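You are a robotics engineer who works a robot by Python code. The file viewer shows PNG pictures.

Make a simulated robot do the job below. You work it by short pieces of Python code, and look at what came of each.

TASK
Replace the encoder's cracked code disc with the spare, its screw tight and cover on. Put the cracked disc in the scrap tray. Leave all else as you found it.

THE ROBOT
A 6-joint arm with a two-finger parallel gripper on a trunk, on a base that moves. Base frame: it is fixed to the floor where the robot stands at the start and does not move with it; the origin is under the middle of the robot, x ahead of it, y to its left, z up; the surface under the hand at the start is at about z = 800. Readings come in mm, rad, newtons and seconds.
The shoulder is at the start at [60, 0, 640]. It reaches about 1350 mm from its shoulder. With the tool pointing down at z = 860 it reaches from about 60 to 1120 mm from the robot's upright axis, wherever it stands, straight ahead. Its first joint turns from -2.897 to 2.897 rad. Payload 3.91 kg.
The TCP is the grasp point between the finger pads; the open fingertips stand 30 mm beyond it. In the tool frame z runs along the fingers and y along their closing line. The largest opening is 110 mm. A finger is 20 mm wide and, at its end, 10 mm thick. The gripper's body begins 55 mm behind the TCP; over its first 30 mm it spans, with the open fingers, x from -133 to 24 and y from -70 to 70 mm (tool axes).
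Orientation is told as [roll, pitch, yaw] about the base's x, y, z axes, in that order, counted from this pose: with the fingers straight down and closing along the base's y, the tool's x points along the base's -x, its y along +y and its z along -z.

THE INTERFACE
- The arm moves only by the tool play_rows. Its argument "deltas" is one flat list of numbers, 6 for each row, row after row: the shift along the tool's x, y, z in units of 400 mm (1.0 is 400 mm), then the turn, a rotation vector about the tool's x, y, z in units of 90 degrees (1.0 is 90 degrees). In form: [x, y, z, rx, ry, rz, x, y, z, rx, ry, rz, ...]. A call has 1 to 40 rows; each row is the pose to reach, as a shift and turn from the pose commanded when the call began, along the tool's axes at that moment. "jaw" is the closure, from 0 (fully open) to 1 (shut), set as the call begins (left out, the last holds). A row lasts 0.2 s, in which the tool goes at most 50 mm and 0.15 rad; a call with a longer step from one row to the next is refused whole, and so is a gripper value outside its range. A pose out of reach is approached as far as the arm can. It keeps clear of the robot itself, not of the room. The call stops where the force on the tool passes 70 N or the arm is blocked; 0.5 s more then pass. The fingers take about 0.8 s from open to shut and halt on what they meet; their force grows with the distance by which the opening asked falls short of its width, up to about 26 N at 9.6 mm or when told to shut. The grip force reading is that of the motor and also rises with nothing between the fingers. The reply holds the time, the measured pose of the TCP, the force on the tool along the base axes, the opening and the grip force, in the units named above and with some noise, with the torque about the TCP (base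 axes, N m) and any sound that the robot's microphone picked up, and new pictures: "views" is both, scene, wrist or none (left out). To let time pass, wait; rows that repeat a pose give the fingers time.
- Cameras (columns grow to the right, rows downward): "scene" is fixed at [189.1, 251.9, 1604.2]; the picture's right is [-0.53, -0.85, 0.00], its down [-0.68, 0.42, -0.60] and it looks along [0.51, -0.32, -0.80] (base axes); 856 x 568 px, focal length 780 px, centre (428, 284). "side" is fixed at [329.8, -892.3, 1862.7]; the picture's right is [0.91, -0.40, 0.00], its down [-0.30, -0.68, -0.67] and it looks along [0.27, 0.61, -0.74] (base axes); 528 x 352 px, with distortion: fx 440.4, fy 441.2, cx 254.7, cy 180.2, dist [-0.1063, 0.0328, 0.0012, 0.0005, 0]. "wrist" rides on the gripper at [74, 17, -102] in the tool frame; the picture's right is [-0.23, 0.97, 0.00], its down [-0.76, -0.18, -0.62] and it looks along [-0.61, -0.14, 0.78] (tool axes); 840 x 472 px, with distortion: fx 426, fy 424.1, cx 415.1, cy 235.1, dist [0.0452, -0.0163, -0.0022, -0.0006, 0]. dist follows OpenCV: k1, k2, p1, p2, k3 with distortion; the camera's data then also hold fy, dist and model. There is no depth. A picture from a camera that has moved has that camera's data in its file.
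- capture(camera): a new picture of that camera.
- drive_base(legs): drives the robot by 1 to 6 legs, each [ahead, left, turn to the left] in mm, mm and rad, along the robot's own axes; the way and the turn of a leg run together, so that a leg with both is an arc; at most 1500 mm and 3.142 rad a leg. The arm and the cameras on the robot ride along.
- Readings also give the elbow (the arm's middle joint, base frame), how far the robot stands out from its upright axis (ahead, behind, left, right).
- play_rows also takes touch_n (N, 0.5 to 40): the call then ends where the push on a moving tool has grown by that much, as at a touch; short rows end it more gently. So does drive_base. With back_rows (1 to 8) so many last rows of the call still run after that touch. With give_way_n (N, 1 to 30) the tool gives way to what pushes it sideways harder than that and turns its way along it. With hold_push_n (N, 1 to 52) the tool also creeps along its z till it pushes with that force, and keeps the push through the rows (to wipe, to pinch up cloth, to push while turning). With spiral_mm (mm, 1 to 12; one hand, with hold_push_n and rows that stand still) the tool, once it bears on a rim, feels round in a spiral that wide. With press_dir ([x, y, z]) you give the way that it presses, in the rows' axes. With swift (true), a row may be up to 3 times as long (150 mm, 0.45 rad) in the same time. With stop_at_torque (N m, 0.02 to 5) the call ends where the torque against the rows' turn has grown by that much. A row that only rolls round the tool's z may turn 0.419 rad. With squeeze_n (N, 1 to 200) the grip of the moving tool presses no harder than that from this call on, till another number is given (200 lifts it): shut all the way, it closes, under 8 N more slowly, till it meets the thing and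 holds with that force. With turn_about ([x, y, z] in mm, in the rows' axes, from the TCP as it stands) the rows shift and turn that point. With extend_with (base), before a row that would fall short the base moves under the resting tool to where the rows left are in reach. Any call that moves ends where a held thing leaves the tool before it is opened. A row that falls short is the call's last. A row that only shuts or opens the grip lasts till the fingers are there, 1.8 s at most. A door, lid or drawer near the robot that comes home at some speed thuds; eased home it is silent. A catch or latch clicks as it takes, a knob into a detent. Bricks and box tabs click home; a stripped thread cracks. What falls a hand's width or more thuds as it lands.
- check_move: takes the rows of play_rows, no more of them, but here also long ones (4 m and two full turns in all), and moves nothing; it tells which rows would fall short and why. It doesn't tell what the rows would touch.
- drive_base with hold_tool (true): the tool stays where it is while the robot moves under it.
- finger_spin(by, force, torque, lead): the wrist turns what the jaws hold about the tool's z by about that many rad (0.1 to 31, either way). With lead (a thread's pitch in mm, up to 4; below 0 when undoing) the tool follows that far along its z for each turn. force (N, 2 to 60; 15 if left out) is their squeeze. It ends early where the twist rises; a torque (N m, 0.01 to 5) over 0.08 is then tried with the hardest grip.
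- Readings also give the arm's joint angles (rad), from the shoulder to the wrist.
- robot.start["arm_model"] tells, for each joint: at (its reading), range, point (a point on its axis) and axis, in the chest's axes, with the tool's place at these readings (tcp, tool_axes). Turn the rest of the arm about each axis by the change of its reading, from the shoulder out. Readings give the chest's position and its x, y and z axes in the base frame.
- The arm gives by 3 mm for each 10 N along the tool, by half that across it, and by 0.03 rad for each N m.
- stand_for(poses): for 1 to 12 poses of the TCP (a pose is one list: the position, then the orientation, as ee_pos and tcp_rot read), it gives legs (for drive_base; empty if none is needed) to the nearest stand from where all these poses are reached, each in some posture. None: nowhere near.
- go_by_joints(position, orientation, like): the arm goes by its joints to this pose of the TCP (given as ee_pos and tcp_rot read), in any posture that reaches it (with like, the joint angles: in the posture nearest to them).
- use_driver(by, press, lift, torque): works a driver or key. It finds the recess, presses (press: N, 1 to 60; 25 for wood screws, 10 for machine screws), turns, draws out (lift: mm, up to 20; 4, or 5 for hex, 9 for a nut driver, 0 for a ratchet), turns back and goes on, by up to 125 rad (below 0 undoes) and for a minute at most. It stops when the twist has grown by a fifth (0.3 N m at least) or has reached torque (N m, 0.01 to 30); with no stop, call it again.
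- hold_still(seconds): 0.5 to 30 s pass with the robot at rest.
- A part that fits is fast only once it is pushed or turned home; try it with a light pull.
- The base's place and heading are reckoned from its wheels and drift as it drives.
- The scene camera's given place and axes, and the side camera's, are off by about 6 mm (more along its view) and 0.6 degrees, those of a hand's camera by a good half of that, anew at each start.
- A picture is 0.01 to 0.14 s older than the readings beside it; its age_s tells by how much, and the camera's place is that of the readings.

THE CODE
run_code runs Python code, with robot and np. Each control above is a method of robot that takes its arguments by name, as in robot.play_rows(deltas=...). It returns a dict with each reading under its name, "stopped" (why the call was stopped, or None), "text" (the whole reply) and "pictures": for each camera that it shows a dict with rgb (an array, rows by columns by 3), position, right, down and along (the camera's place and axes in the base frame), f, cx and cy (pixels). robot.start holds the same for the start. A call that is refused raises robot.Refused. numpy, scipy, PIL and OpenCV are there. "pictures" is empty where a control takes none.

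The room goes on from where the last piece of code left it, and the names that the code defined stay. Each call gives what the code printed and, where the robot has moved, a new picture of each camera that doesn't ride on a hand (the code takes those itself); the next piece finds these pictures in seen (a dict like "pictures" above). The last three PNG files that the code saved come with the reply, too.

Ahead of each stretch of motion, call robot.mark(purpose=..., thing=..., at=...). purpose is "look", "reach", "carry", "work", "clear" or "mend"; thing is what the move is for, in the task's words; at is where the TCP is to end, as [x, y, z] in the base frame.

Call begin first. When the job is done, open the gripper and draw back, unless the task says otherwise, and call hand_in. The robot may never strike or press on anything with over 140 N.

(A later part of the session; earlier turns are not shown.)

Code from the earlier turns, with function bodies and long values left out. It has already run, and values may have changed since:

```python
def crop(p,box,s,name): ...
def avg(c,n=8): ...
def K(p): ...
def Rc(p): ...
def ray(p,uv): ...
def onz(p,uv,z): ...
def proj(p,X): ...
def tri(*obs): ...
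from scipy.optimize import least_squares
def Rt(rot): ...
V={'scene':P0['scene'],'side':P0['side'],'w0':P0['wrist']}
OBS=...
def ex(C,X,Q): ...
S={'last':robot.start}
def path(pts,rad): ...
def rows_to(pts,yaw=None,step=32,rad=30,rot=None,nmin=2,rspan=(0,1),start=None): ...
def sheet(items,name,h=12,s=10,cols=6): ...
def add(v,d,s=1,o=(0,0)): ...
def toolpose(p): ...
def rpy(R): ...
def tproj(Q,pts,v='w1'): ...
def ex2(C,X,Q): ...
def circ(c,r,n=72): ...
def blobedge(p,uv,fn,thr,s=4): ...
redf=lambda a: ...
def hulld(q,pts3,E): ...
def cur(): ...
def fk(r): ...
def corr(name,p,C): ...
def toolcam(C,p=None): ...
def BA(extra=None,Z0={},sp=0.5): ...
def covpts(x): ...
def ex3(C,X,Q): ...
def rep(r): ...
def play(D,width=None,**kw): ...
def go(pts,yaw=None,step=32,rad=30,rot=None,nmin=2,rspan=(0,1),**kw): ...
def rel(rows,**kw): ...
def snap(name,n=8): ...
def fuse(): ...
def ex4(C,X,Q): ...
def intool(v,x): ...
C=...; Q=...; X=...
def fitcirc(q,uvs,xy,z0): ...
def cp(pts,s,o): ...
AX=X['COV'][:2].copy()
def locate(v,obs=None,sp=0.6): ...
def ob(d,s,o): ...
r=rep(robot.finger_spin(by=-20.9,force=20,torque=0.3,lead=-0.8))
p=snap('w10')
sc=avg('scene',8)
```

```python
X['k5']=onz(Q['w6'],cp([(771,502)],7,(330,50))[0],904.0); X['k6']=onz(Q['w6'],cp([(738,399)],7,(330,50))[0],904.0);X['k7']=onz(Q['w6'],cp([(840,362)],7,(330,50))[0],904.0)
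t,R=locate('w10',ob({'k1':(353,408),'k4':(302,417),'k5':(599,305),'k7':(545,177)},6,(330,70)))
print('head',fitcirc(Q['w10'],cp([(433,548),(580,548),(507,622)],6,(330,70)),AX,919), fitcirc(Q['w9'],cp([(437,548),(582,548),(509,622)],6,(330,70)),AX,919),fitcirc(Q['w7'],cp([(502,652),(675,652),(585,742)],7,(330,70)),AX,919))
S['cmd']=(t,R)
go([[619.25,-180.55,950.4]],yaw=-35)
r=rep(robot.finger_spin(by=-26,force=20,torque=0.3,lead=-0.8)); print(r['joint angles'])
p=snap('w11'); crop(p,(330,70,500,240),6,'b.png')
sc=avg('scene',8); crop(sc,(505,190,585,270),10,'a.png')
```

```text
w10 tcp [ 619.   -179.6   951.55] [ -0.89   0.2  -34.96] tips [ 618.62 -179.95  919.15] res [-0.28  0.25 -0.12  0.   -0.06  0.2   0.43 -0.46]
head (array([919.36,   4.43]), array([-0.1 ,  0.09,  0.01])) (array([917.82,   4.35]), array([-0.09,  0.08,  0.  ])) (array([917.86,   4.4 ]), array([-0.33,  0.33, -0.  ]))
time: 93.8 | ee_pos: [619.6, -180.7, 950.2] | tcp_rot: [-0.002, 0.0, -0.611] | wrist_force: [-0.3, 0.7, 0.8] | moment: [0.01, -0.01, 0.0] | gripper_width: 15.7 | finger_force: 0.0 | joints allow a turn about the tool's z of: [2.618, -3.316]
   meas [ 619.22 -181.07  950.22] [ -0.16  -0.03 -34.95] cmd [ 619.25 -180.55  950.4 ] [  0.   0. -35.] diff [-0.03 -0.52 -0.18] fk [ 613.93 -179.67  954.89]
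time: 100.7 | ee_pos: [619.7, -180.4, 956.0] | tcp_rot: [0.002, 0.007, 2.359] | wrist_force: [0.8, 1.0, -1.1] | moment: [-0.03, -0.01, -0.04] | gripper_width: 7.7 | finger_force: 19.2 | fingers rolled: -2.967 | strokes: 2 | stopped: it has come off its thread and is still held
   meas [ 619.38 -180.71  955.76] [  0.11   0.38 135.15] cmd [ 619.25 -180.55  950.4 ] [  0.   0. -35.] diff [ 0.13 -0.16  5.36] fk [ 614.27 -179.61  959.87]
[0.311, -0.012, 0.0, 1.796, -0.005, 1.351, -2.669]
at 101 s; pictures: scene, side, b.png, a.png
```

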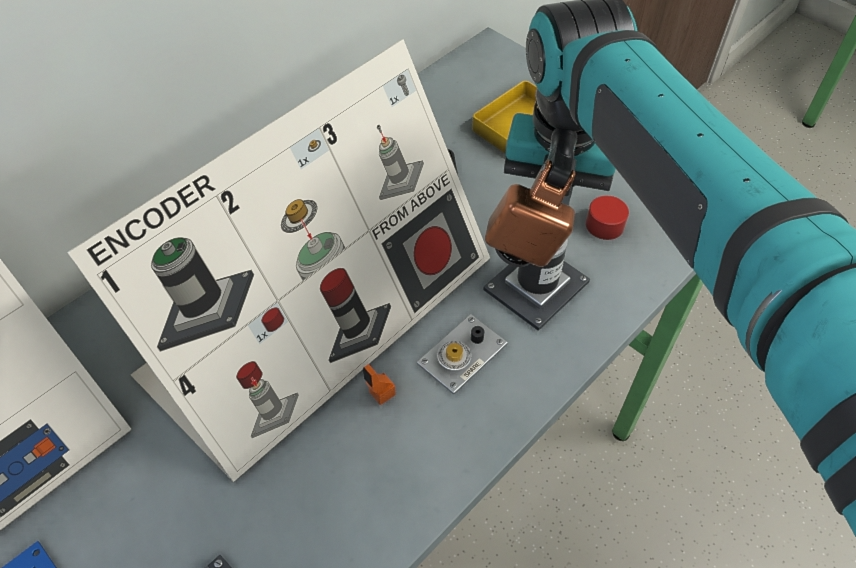

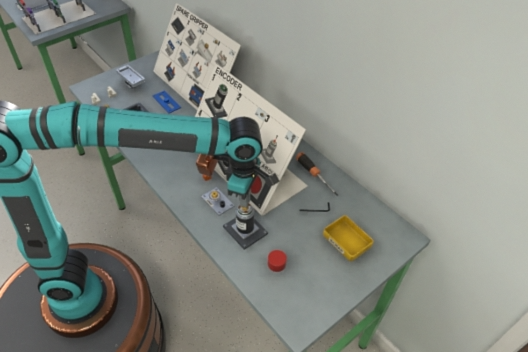

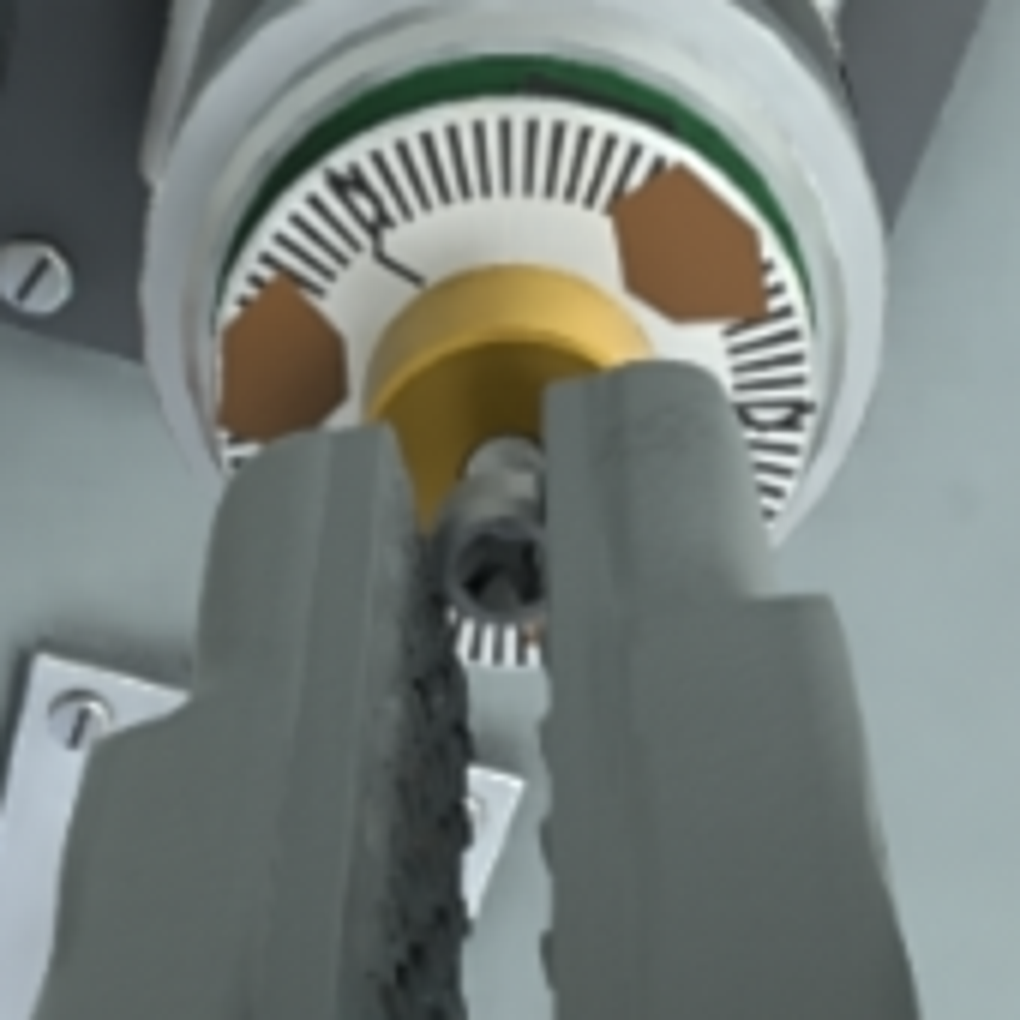

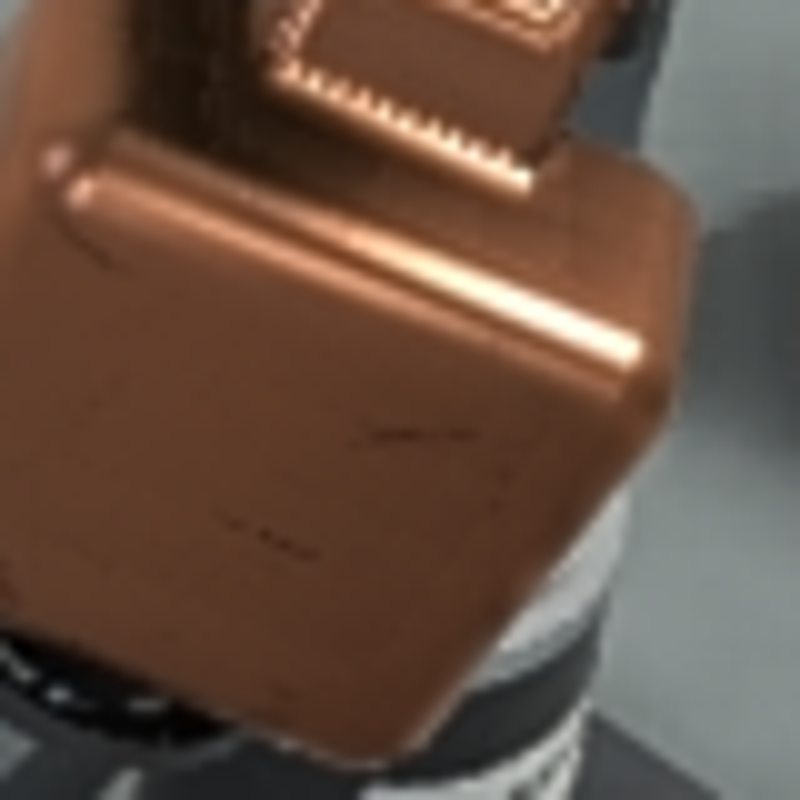

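```python
t,R=locate('w11',ob({'e4':(35,279),'s2':(80,721)},6,(330,70)))
S['cmd']=(t,R)
robot.mark(purpose='carry',thing='disc screw',at=[590,-70.3,852])
go([[t[0],t[1],975]],step=8,yaw=135)
p=snap('w12'); crop(p,(330,70,500,240),6,'c.png')
if S['last']['gripper_width']>6 and not S['last']['stopped']:
    go([[t[0]-2,t[1]+8,985],[590.05,-70.26,985],[590.05,-70.26,880]],yaw=75,rad=40,rspan=(0,.7))
p=snap('w13'); crop(p,(300,50,540,260),5,'b.png')
sc=avg('scene',8); crop(sc,(435,280,525,370),10,'a.png')
```

```text
w11 tcp [ 638.2  -245.86  984.91] [  0.6    1.   134.67] tips [ 638.36 -246.5   952.52] res [ 12.65 -46.26  -9.69  50.19]
time: 101.5 | ee_pos: [619.4, -181.3, 951.3] | tcp_rot: [-0.009, -0.009, 2.366] | wrist_force: [-0.4, -1.6, 13.0] | moment: [-0.1, 0.0, 0.0] | gripper_width: 7.7 | finger_force: 18.5 | joints allow a turn about the tool's z of: [5.585, -0.175]
   meas [ 619.52 -181.19  951.31] [ -0.58  -0.49 135.58] cmd [ 638.2  -245.86  975.  ] [  0.   0. 135.] diff [-18.68  64.67 -23.69] fk [ 614.78 -180.51  955.33]
time: 102.7 | ee_pos: [602.6, -118.7, 956.5] | tcp_rot: [-0.004, -0.013, 2.004] | wrist_force: [-0.5, 0.6, -0.1] | moment: [0.01, -0.04, 0.01] | gripper_width: 0.1 | finger_force: 20.6 | joints allow a turn about the tool's z of: [5.236, -0.698] | stopped in row 4: the held thing left the tool; the commanded pose is now the measured one
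   meas [ 601.31 -119.11  956.19] [ -0.23  -0.72 114.86] cmd [590.05 -70.26 880.  ] [ 0.  0. 75.] diff [ 11.26 -48.85  76.19] fk [ 596.58 -118.85  961.61]
   STOP: stopped in row 4: the held thing left the tool; the commanded pose is now the measured one
at 103 s; pictures: scene, side, c.png, b.png, a.png
```

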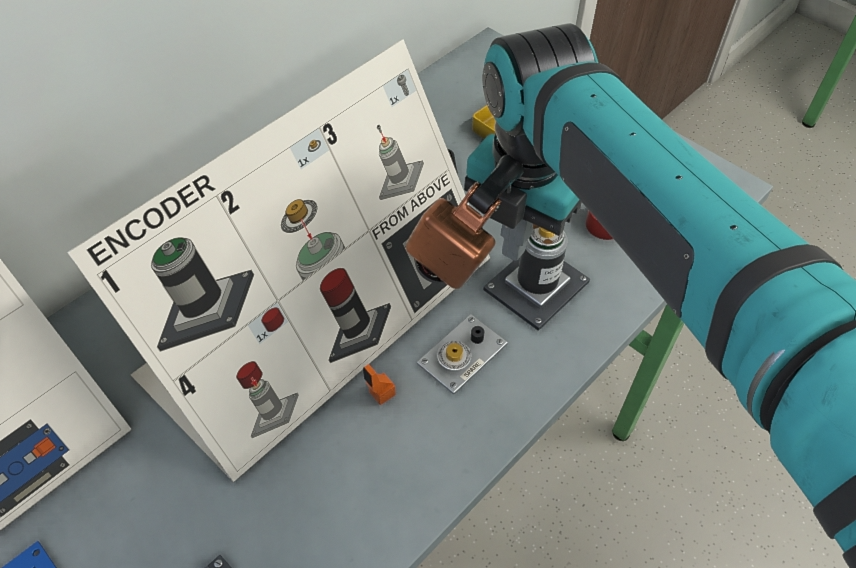

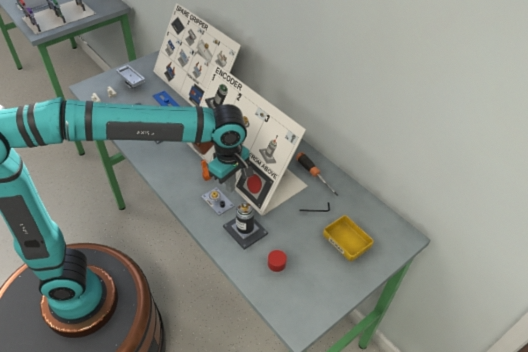

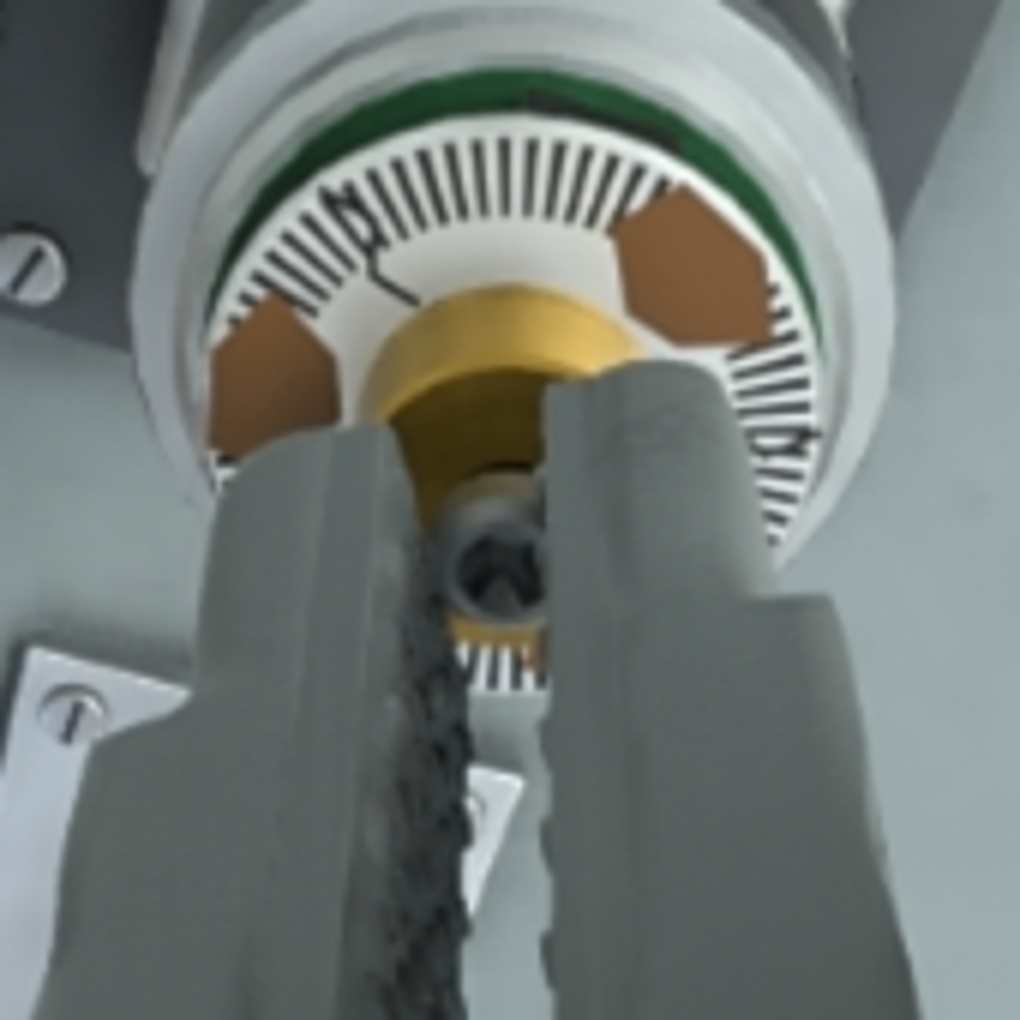

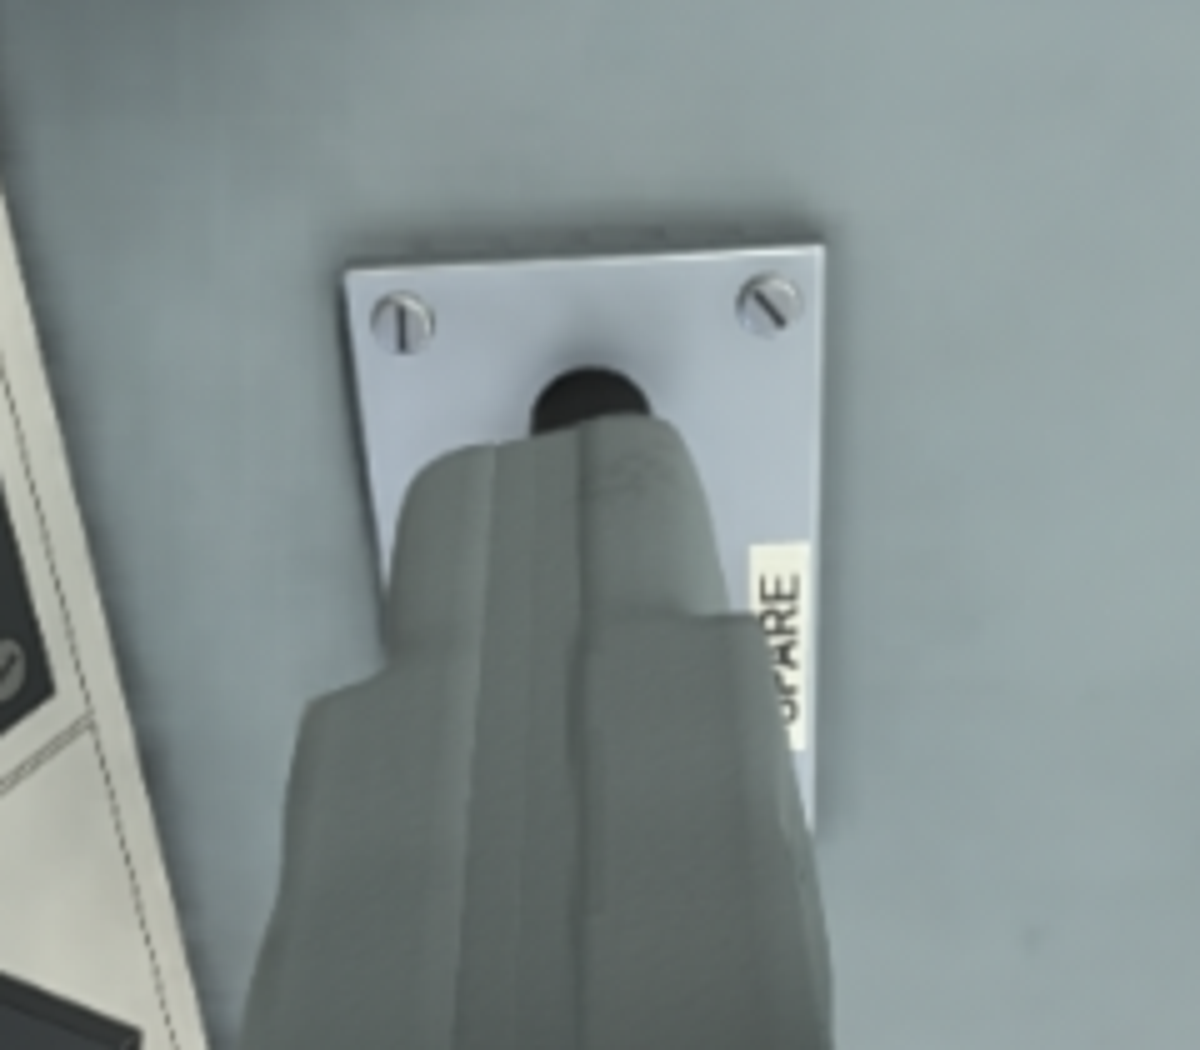

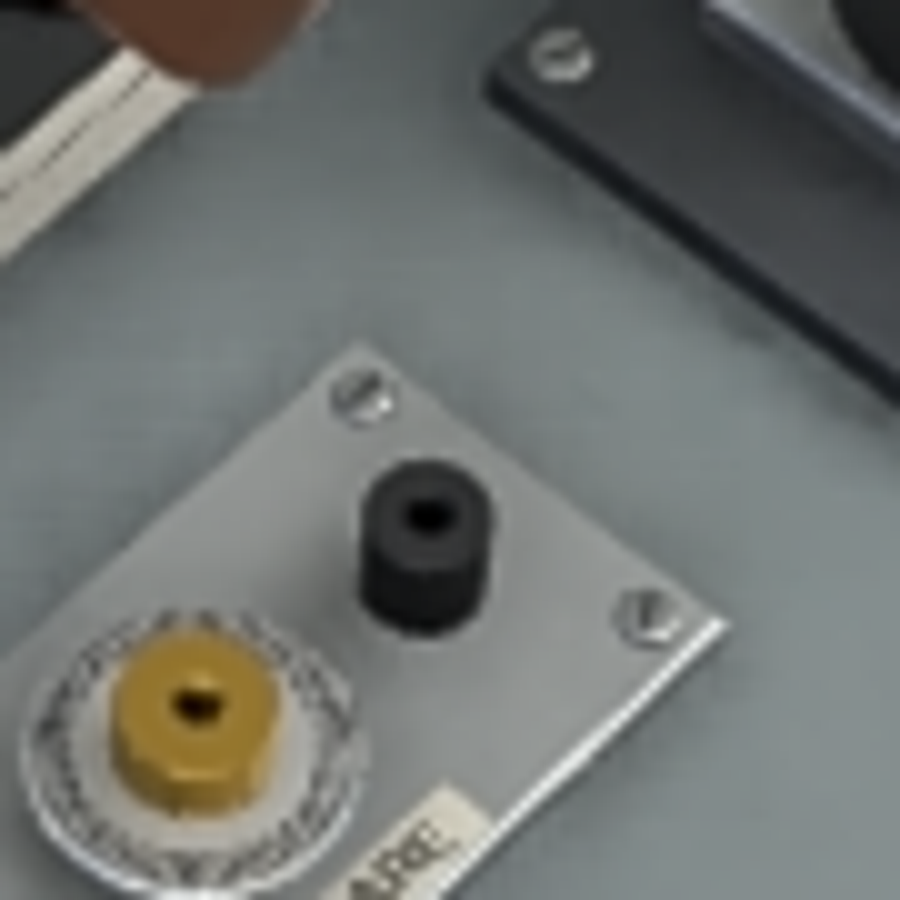

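```python
_loc=locate
def locate(v,obs=None,sp=0.6):
    t,R=_loc(v,obs,sp)
    assert np.linalg.norm(t-toolpose(V[v])[0])<2.0,'landmarks disagree with the readings'
    return t,R
_play=play
def play(D,width=None,**kw):
    assert np.linalg.norm(S['cmd'][0]-S['meas'][0])<S.get('tol',3),'tracked pose disagrees with the readings'
    return _play(D,width,**kw)
sc=avg('scene',12); crop(sc,(505,200,585,280),12,'a.png')
sd=avg('side',12); crop(sd,(215,170,285,250),12,'b.png')
crop(V['w13'],(0,0,840,472),1.6,'c.png')
t,R=locate('w13',ob({'s2':(403,324),'s3':(769,305)},5,(300,50)))
```

```text
w13 tcp [ 602.24 -118.94  956.14] [ -0.28  -0.71 114.84] tips [ 602.21 -118.51  923.74] res [-0.06 -0.07 -0.17  0.06]
at 103 s; pictures: a.png, b.png, c.png
```

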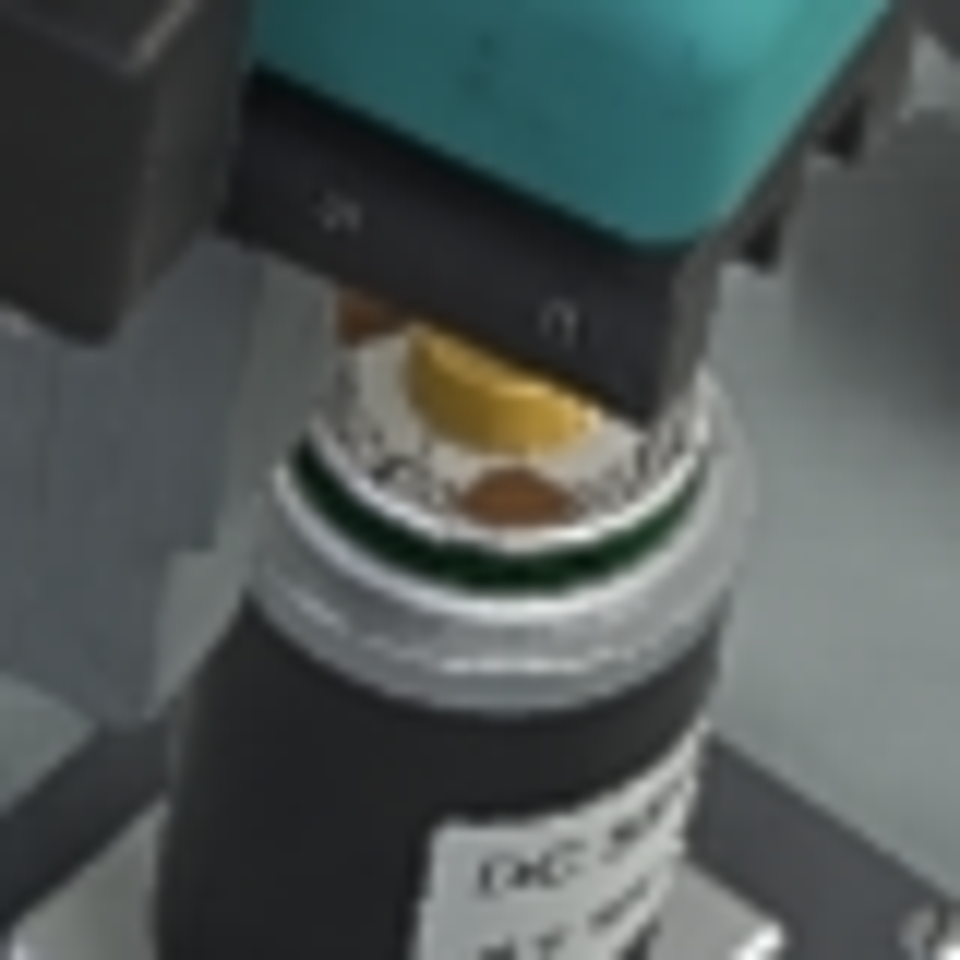

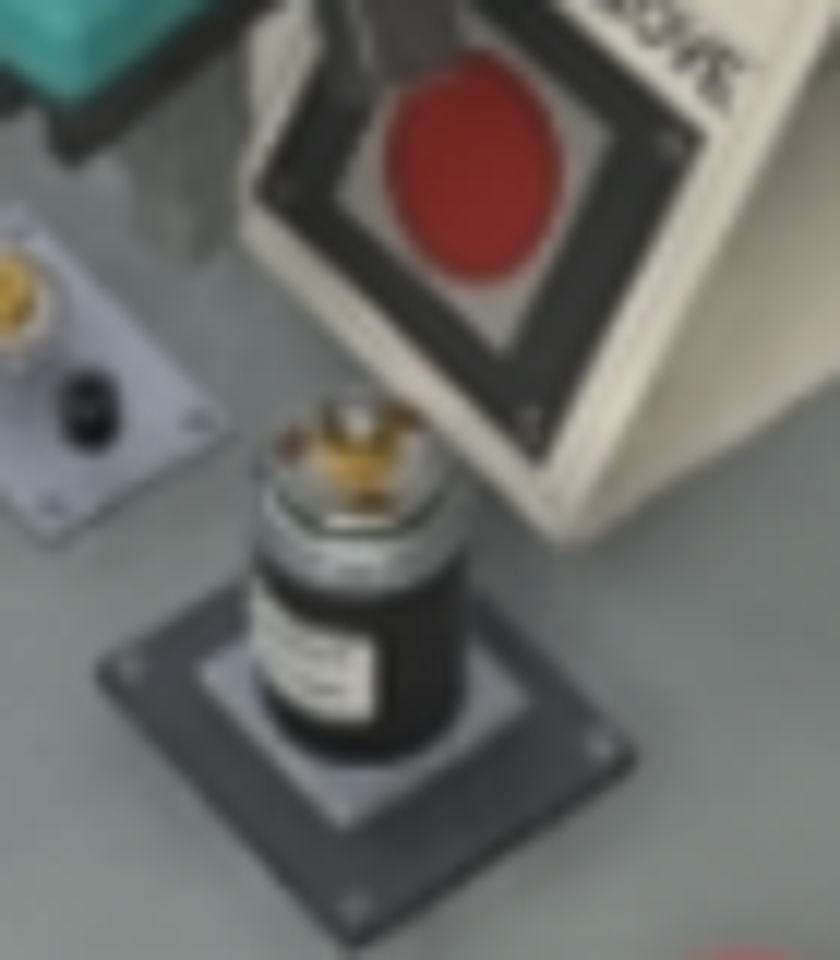

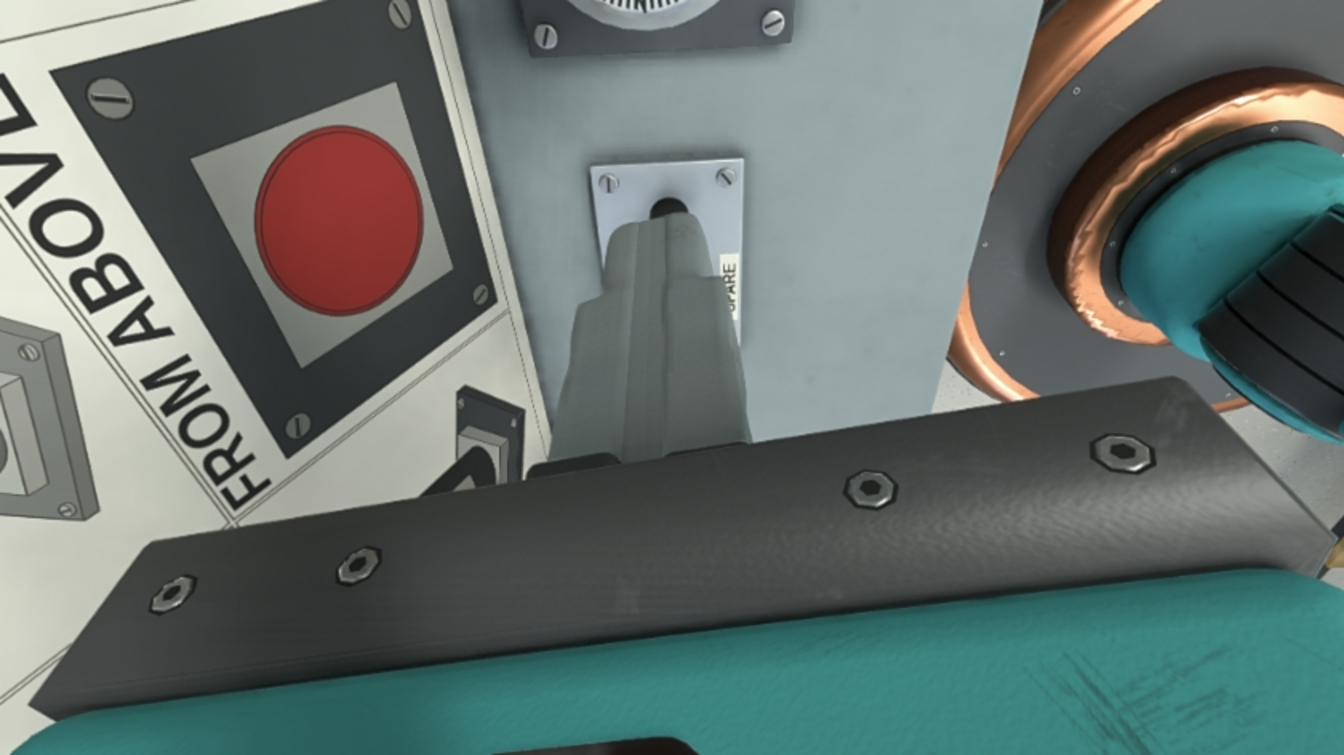

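```python
S['cmd']=(t,R)
robot.mark(purpose='mend',thing='disc screw',at=[619.3,-180.6,950])
go([[606,-133,975],[619.3,-180.6,975],[619.3,-180.6,964]],yaw=80,width=16,step=20,rad=12)
p=snap('w14'); crop(p,(330,60,500,230),6,'b.png'); crop(p,(0,0,840,472),1.6,'c.png')
sc=avg('scene',8); crop(sc,(505,190,585,270),10,'a.png')
```

```text
time: 104.4 | ee_pos: [618.9, -180.2, 964.8] | tcp_rot: [-0.001, 0.002, 1.396] | wrist_force: [-0.2, 0.2, 0.8] | moment: [0.02, 0.01, -0.01] | gripper_width: 16.1 | finger_force: 0.0 | joints allow a turn about the tool's z of: [4.712, -1.222]
   meas [ 618.34 -179.99  964.87] [ 0.    0.11 80.06] cmd [ 619.3 -180.6  964. ] [ 0.  0. 80.] diff [-0.96  0.61  0.87] fk [ 613.64 -179.67  969.76]
at 104 s; pictures: scene, side, b.png, c.png, a.png
```

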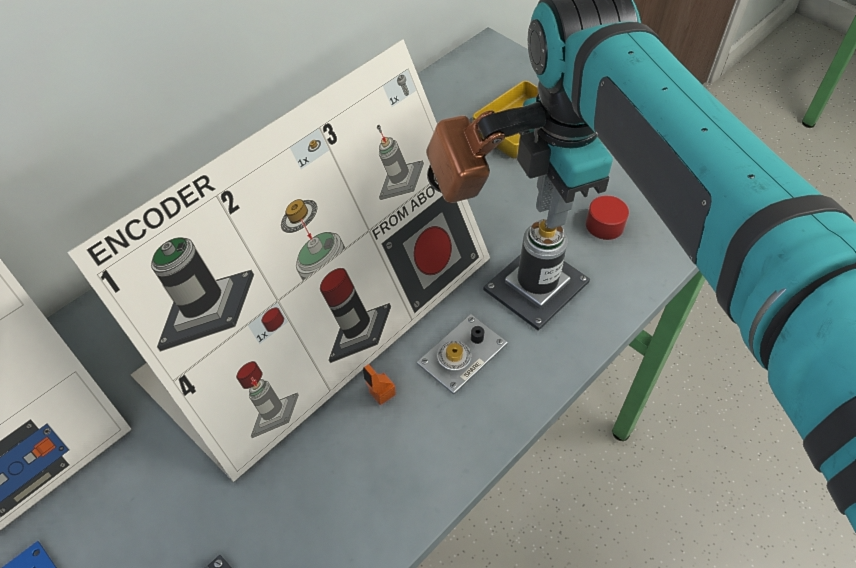

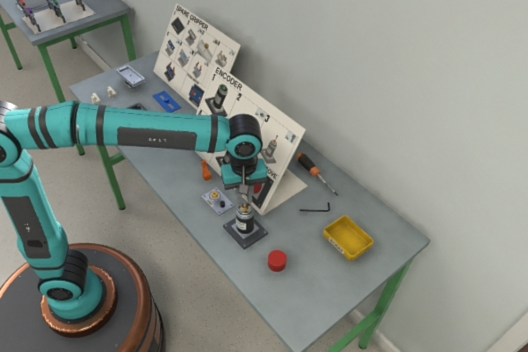

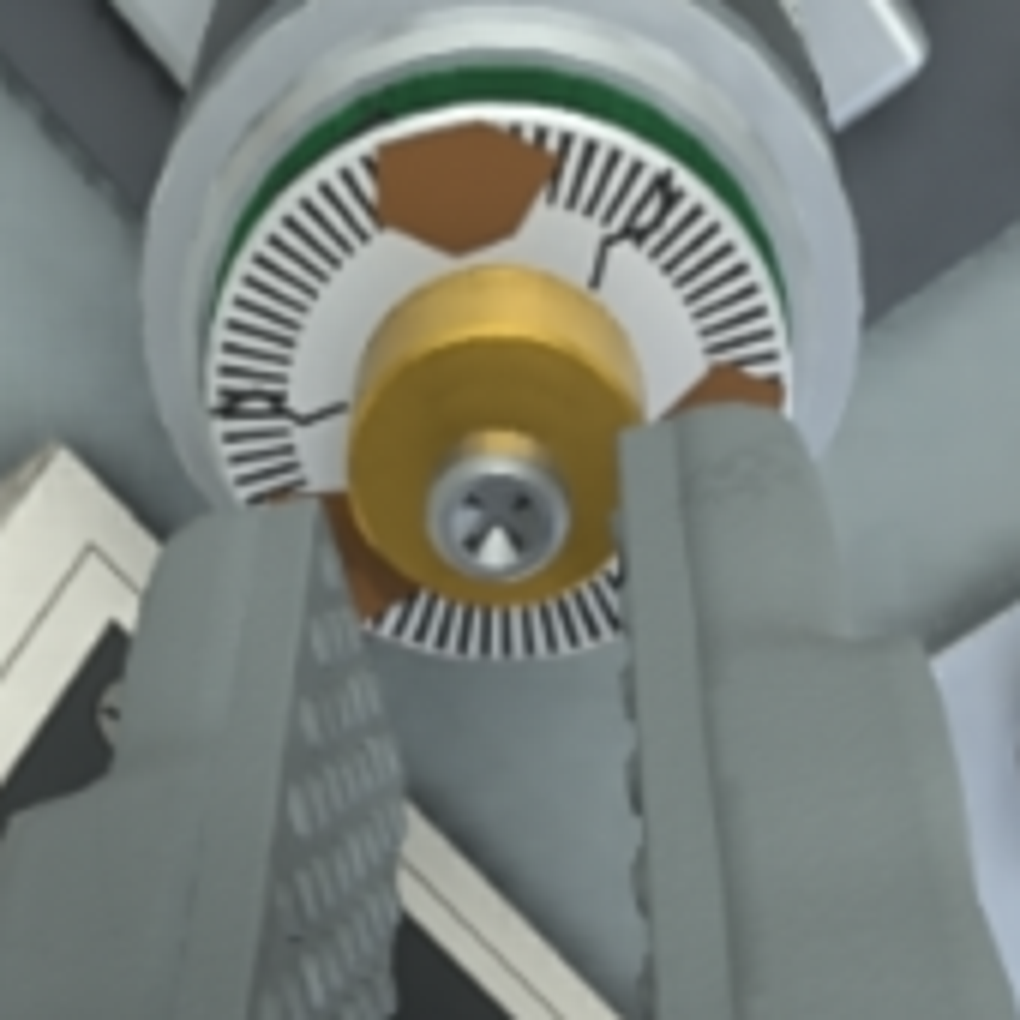

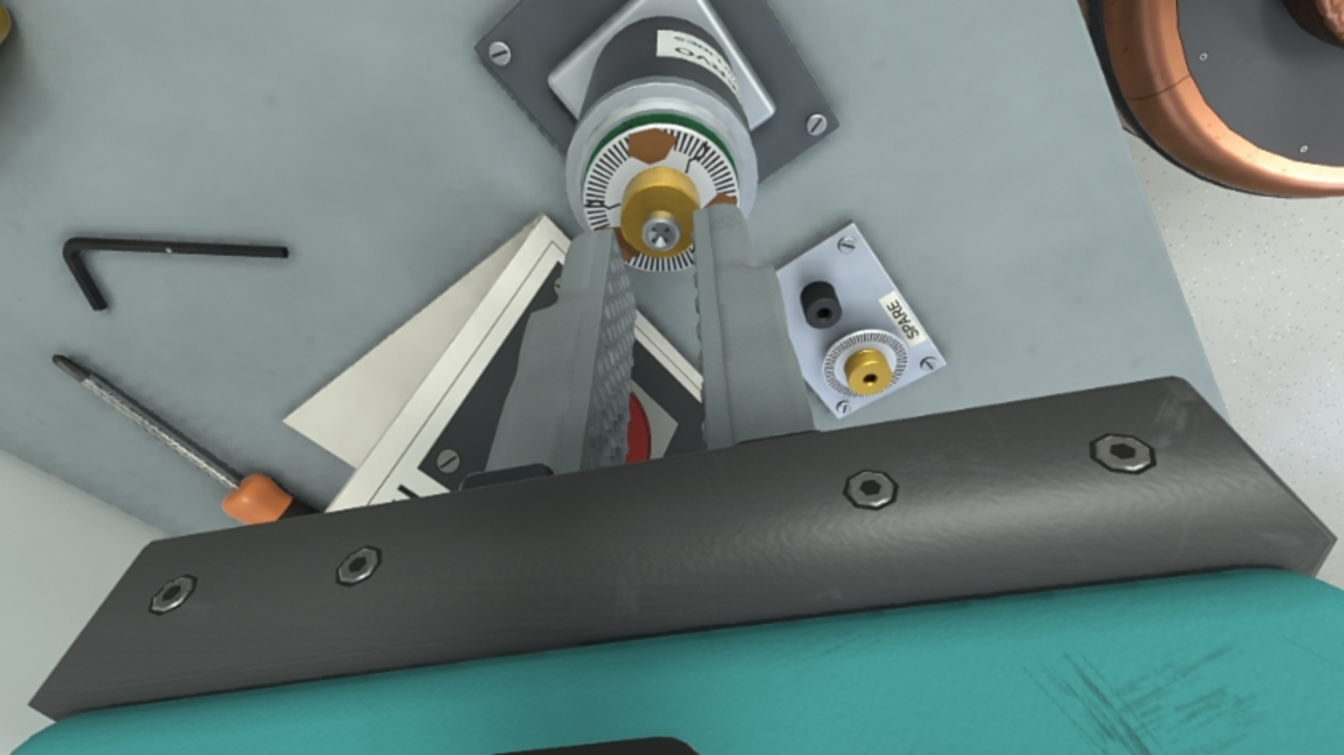

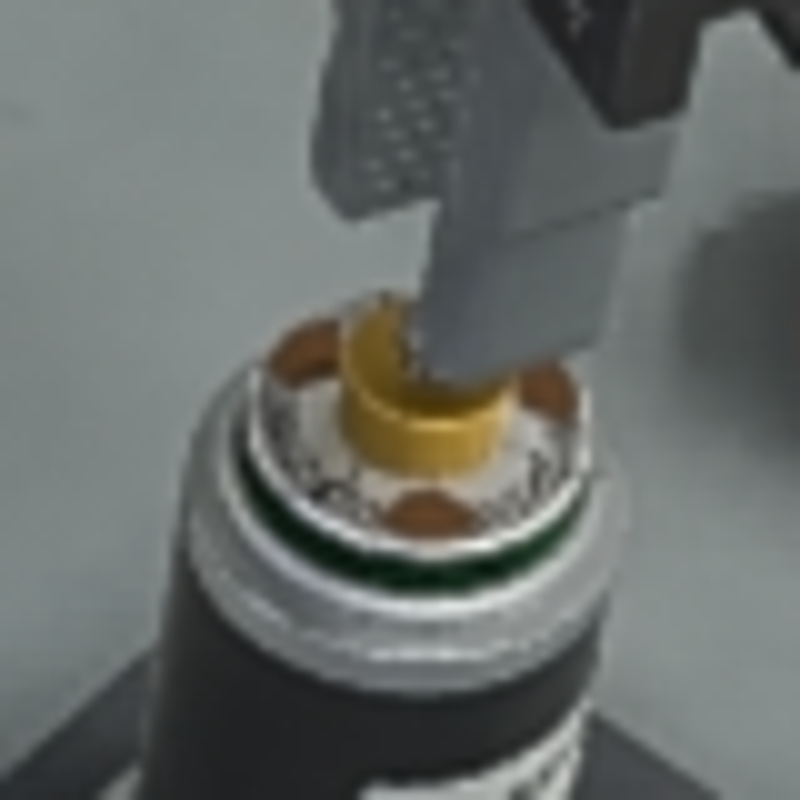

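```python
FIX=['e1','e2','e3','e4','s1','s2','s3','s4','f1','f2','f3','f4','post','hub']
def match(v,uvs,names=FIX,tol=7):
    fuse(); q=corr('wT',V[v],C); pr=proj(q,[X[n] for n in names]); out={}
    for uv in uvs:
        d=np.linalg.norm(pr-uv,axis=1); i=d.argmin()
        if d[i]<tol: out[names[i]]=tuple(uv)
        else: print('no match',uv,names[i],d[i])
    return out
add('w14',match('w14',cp([(499.5,53),(816,124),(846.5,244.5),(928,364),(843,408),(823,313),(870,379),(448,460.5)],1.6,(0,0))))
add('w13',match('w13',cp([(403,324),(769,305)],5,(300,50))+cp([(545.5,36),(773,22.5),(110,99),(298,426),(481,294),(399.5,13)],1.6,(0,0))))
add('w11',match('w11',cp([(35,279),(80,721)],6,(330,70))))
add('w9',match('w9',cp([(960,359),(79,360)],6,(330,70))))
sheet([(V[v],uv,k+' '+v) for k in OBS for v,uv in OBS[k].items() if v in('w13','w14','w6','w5','w4','w3','w2')],'a.png',h=14,s=7,cols=7)
```

```text
at 104 s; pictures: a.png
```

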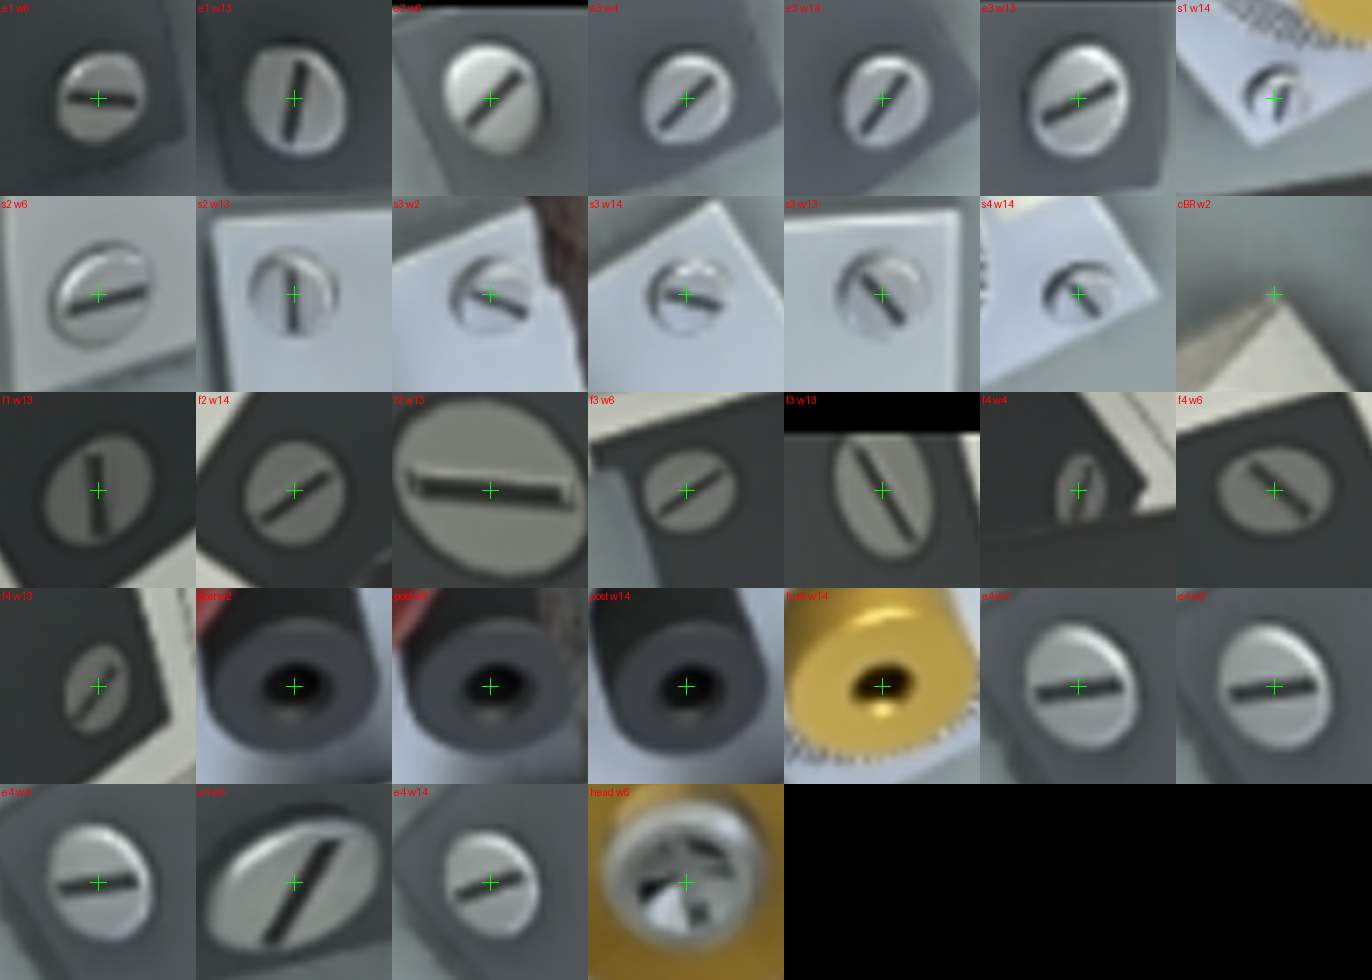

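```python
del OBS['cBR']['w2']
FS=200
Vall=V; V={v:Vall[v] for v in Vall if any(v in OBS[n] for n in OBS)}
def ex5(C,X,Q): return ex4(C,X,Q)+[(X['COV'][2]-924.8)/.05]
C,X=BA(ex5,{'COV':list(X['COV'])},sp=.35); Q.update({v:corr(v,V[v],C) for v in V}); V=Vall
for k in C: print(k,C[k][:3],np.degrees(C[k][3:]))
print({k:X[k].round(2).tolist() for k in ('e1','s1','cBR','post','hub','COV','head')})
AX=X['COV'][:2].copy()
t,R=locate('w14')
print('hub top',fitcirc(Q['w14'],cp([(349,465),(497,335),(500,607)],6,(330,60)),AX,915))
print('hub top6',fitcirc(Q['w6'],cp([(417,615),(768,610),(590,458),(598,779)],7,(330,50)),AX,915))
print('head',fitcirc(Q['w14'],cp([(426,512),(570,512),(498,584)],6,(330,60)),AX,919))
print('head6',fitcirc(Q['w6'],cp([(510,642),(677,640),(595,724)],7,(330,50)),AX,905))
```

```text
cost 100.66913196643445 564
scene [1.72 4.37 6.54] [ 0.42 -0.05  0.61]
side [ 0.47 -1.21  5.91] [-0.03 -0.13  0.14]
wrist [ 1.08  1.99 -0.39] [0.11 0.12 0.11]
w0 [ 0.03  0.37 -0.04] [ 0.09 -0.02  0.02]
w1 [ 0.15 -0.29  0.01] [ 0.   -0.04 -0.07]
w2 [ 0.02 -0.01  0.21] [-0.04  0.02 -0.01]
w3 [ 0.27  0.09 -0.32] [-0.03  0.02  0.03]
w4 [0.14 0.05 0.23] [ 0.02 -0.02 -0.01]
w5 [-0.03  0.    0.02] [0.   0.01 0.  ]
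w6 [-0.31 -0.04 -0.08] [-0.01 -0.    0.02]
w9 [0.28 0.13 0.14] [ 0.03 -0.05 -0.  ]
w11 [-0.15 -0.06 -0.07] [-0.01  0.02  0.01]
w13 [-0.19  0.01  0.2 ] [ 0.03  0.07 -0.03]
w14 [-0.16 -0.16 -0.35] [-0.06  0.02  0.05]
{'e1': [644.21, -127.64, 806.86], 's1': [595.32, 0.55, 803.0], 'cBR': [684.13, -153.08, 800.34], 'post': [589.71, -70.63, 817.91], 'hub': [579.24, -30.71, 822.88], 'COV': [618.95, -180.84, 924.8, 891.98, 25.57], 'head': [618.96, -180.77, 918.04]}
w14 tcp [ 618.35 -180.58  965.02] [-0.02  0.16 80.09] tips [ 618.35 -180.67  932.62] res [-0.01  0.01  0.12 -0.16 -0.   -0.1  -0.1  -0.24  0.02  0.1   0.19  0.42  0.02 -0.07 -0.24 -0.07]
hub top (array([915.07,   9.54]), array([-0.01,  0.01,  0.  ]))
hub top6 (array([914.49,   9.63]), array([-0.13,  0.25, -0.07, -0.05]))
head (array([921.14,   4.57]), array([-0.2 ,  0.19,  0.01]))
head6 (array([917.41,   4.57]), array([-0.25,  0.24,  0.01]))
at 104 s; pictures: none, as the robot has not moved
```

```python
S['cmd']=(t,S['cmd'][1])
go([[618.95,-180.8,950.3]],step=7)
r=rel([[0,0,0]],width=0,squeeze_n=22)
p=snap('w15'); crop(p,(330,70,500,240),6,'c.png')
assert 6.5<r['gripper_width']<10
robot.mark(purpose='carry',thing='disc screw',at=[589.7,-70.6,852])
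r=rel([[0,0,-z] for z in (1,2.5,5,9,13,17,21,25)],touch_n=8)
p=snap('w16'); crop(p,(330,70,500,240),6,'b.png')
sc=avg('scene',8); crop(sc,(505,180,585,260),10,'a.png')
```

```text
time: 105.6 | ee_pos: [619.8, -181.2, 949.1] | tcp_rot: [-0.001, 0.002, 1.396] | wrist_force: [0.3, -0.1, 0.6] | moment: [0.02, 0.01, -0.01] | gripper_width: 16.1 | finger_force: 0.0 | joints allow a turn about the tool's z of: [4.712, -1.222]
   meas [ 619.06 -180.86  948.96] [-0.05  0.17 80.06] cmd [ 618.95 -180.8   950.3 ] [ 0.  0. 80.] diff [ 0.11 -0.06 -1.34] fk [ 613.85 -179.72  953.8 ]
time: 106.7 | ee_pos: [619.8, -181.2, 949.1] | tcp_rot: [0.0, 0.002, 1.396] | wrist_force: [-0.8, -0.4, 0.7] | mean force: [-0.1, 0.27, 0.5] | moment: [0.0, 0.03, 0.01] | gripper_width: 7.7 | finger_force: 20.7 | joints allow a turn about the tool's z of: [4.712, -1.222]
   meas [ 619.56 -180.74  949.09] [ 0.1   0.12 80.07] cmd [ 618.95 -180.8   950.3 ] [ 0.  0. 80.] diff [ 0.61  0.06 -1.21] fk [ 614.29 -179.87  954.31]
time: 108.1 | ee_pos: [619.9, -181.2, 951.6] | tcp_rot: [0.0, 0.002, 1.396] | wrist_force: [-0.1, 1.2, 3.4] | moment: [0.0, 0.01, 0.0] | gripper_width: 7.7 | finger_force: 20.8 | joints allow a turn about the tool's z of: [4.712, -1.222] | stopped in row 5: the force on the tool changed by as much as was asked; the commanded pose now lies on the row's line, as far along as the tool got
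   meas [ 619.43 -181.31  951.43] [-0.02  0.12 80.06] cmd [ 618.95 -180.8   975.3 ] [ 0.  0. 80.] diff [  0.48  -0.51 -23.87] fk [ 614.69 -179.78  955.4 ]
   STOP: stopped in row 5: the force on the tool changed by as much as was asked; the commanded pose now lies on the row's line, as far along as the tool got
at 108 s; pictures: scene, side, c.png, b.png, a.png
```

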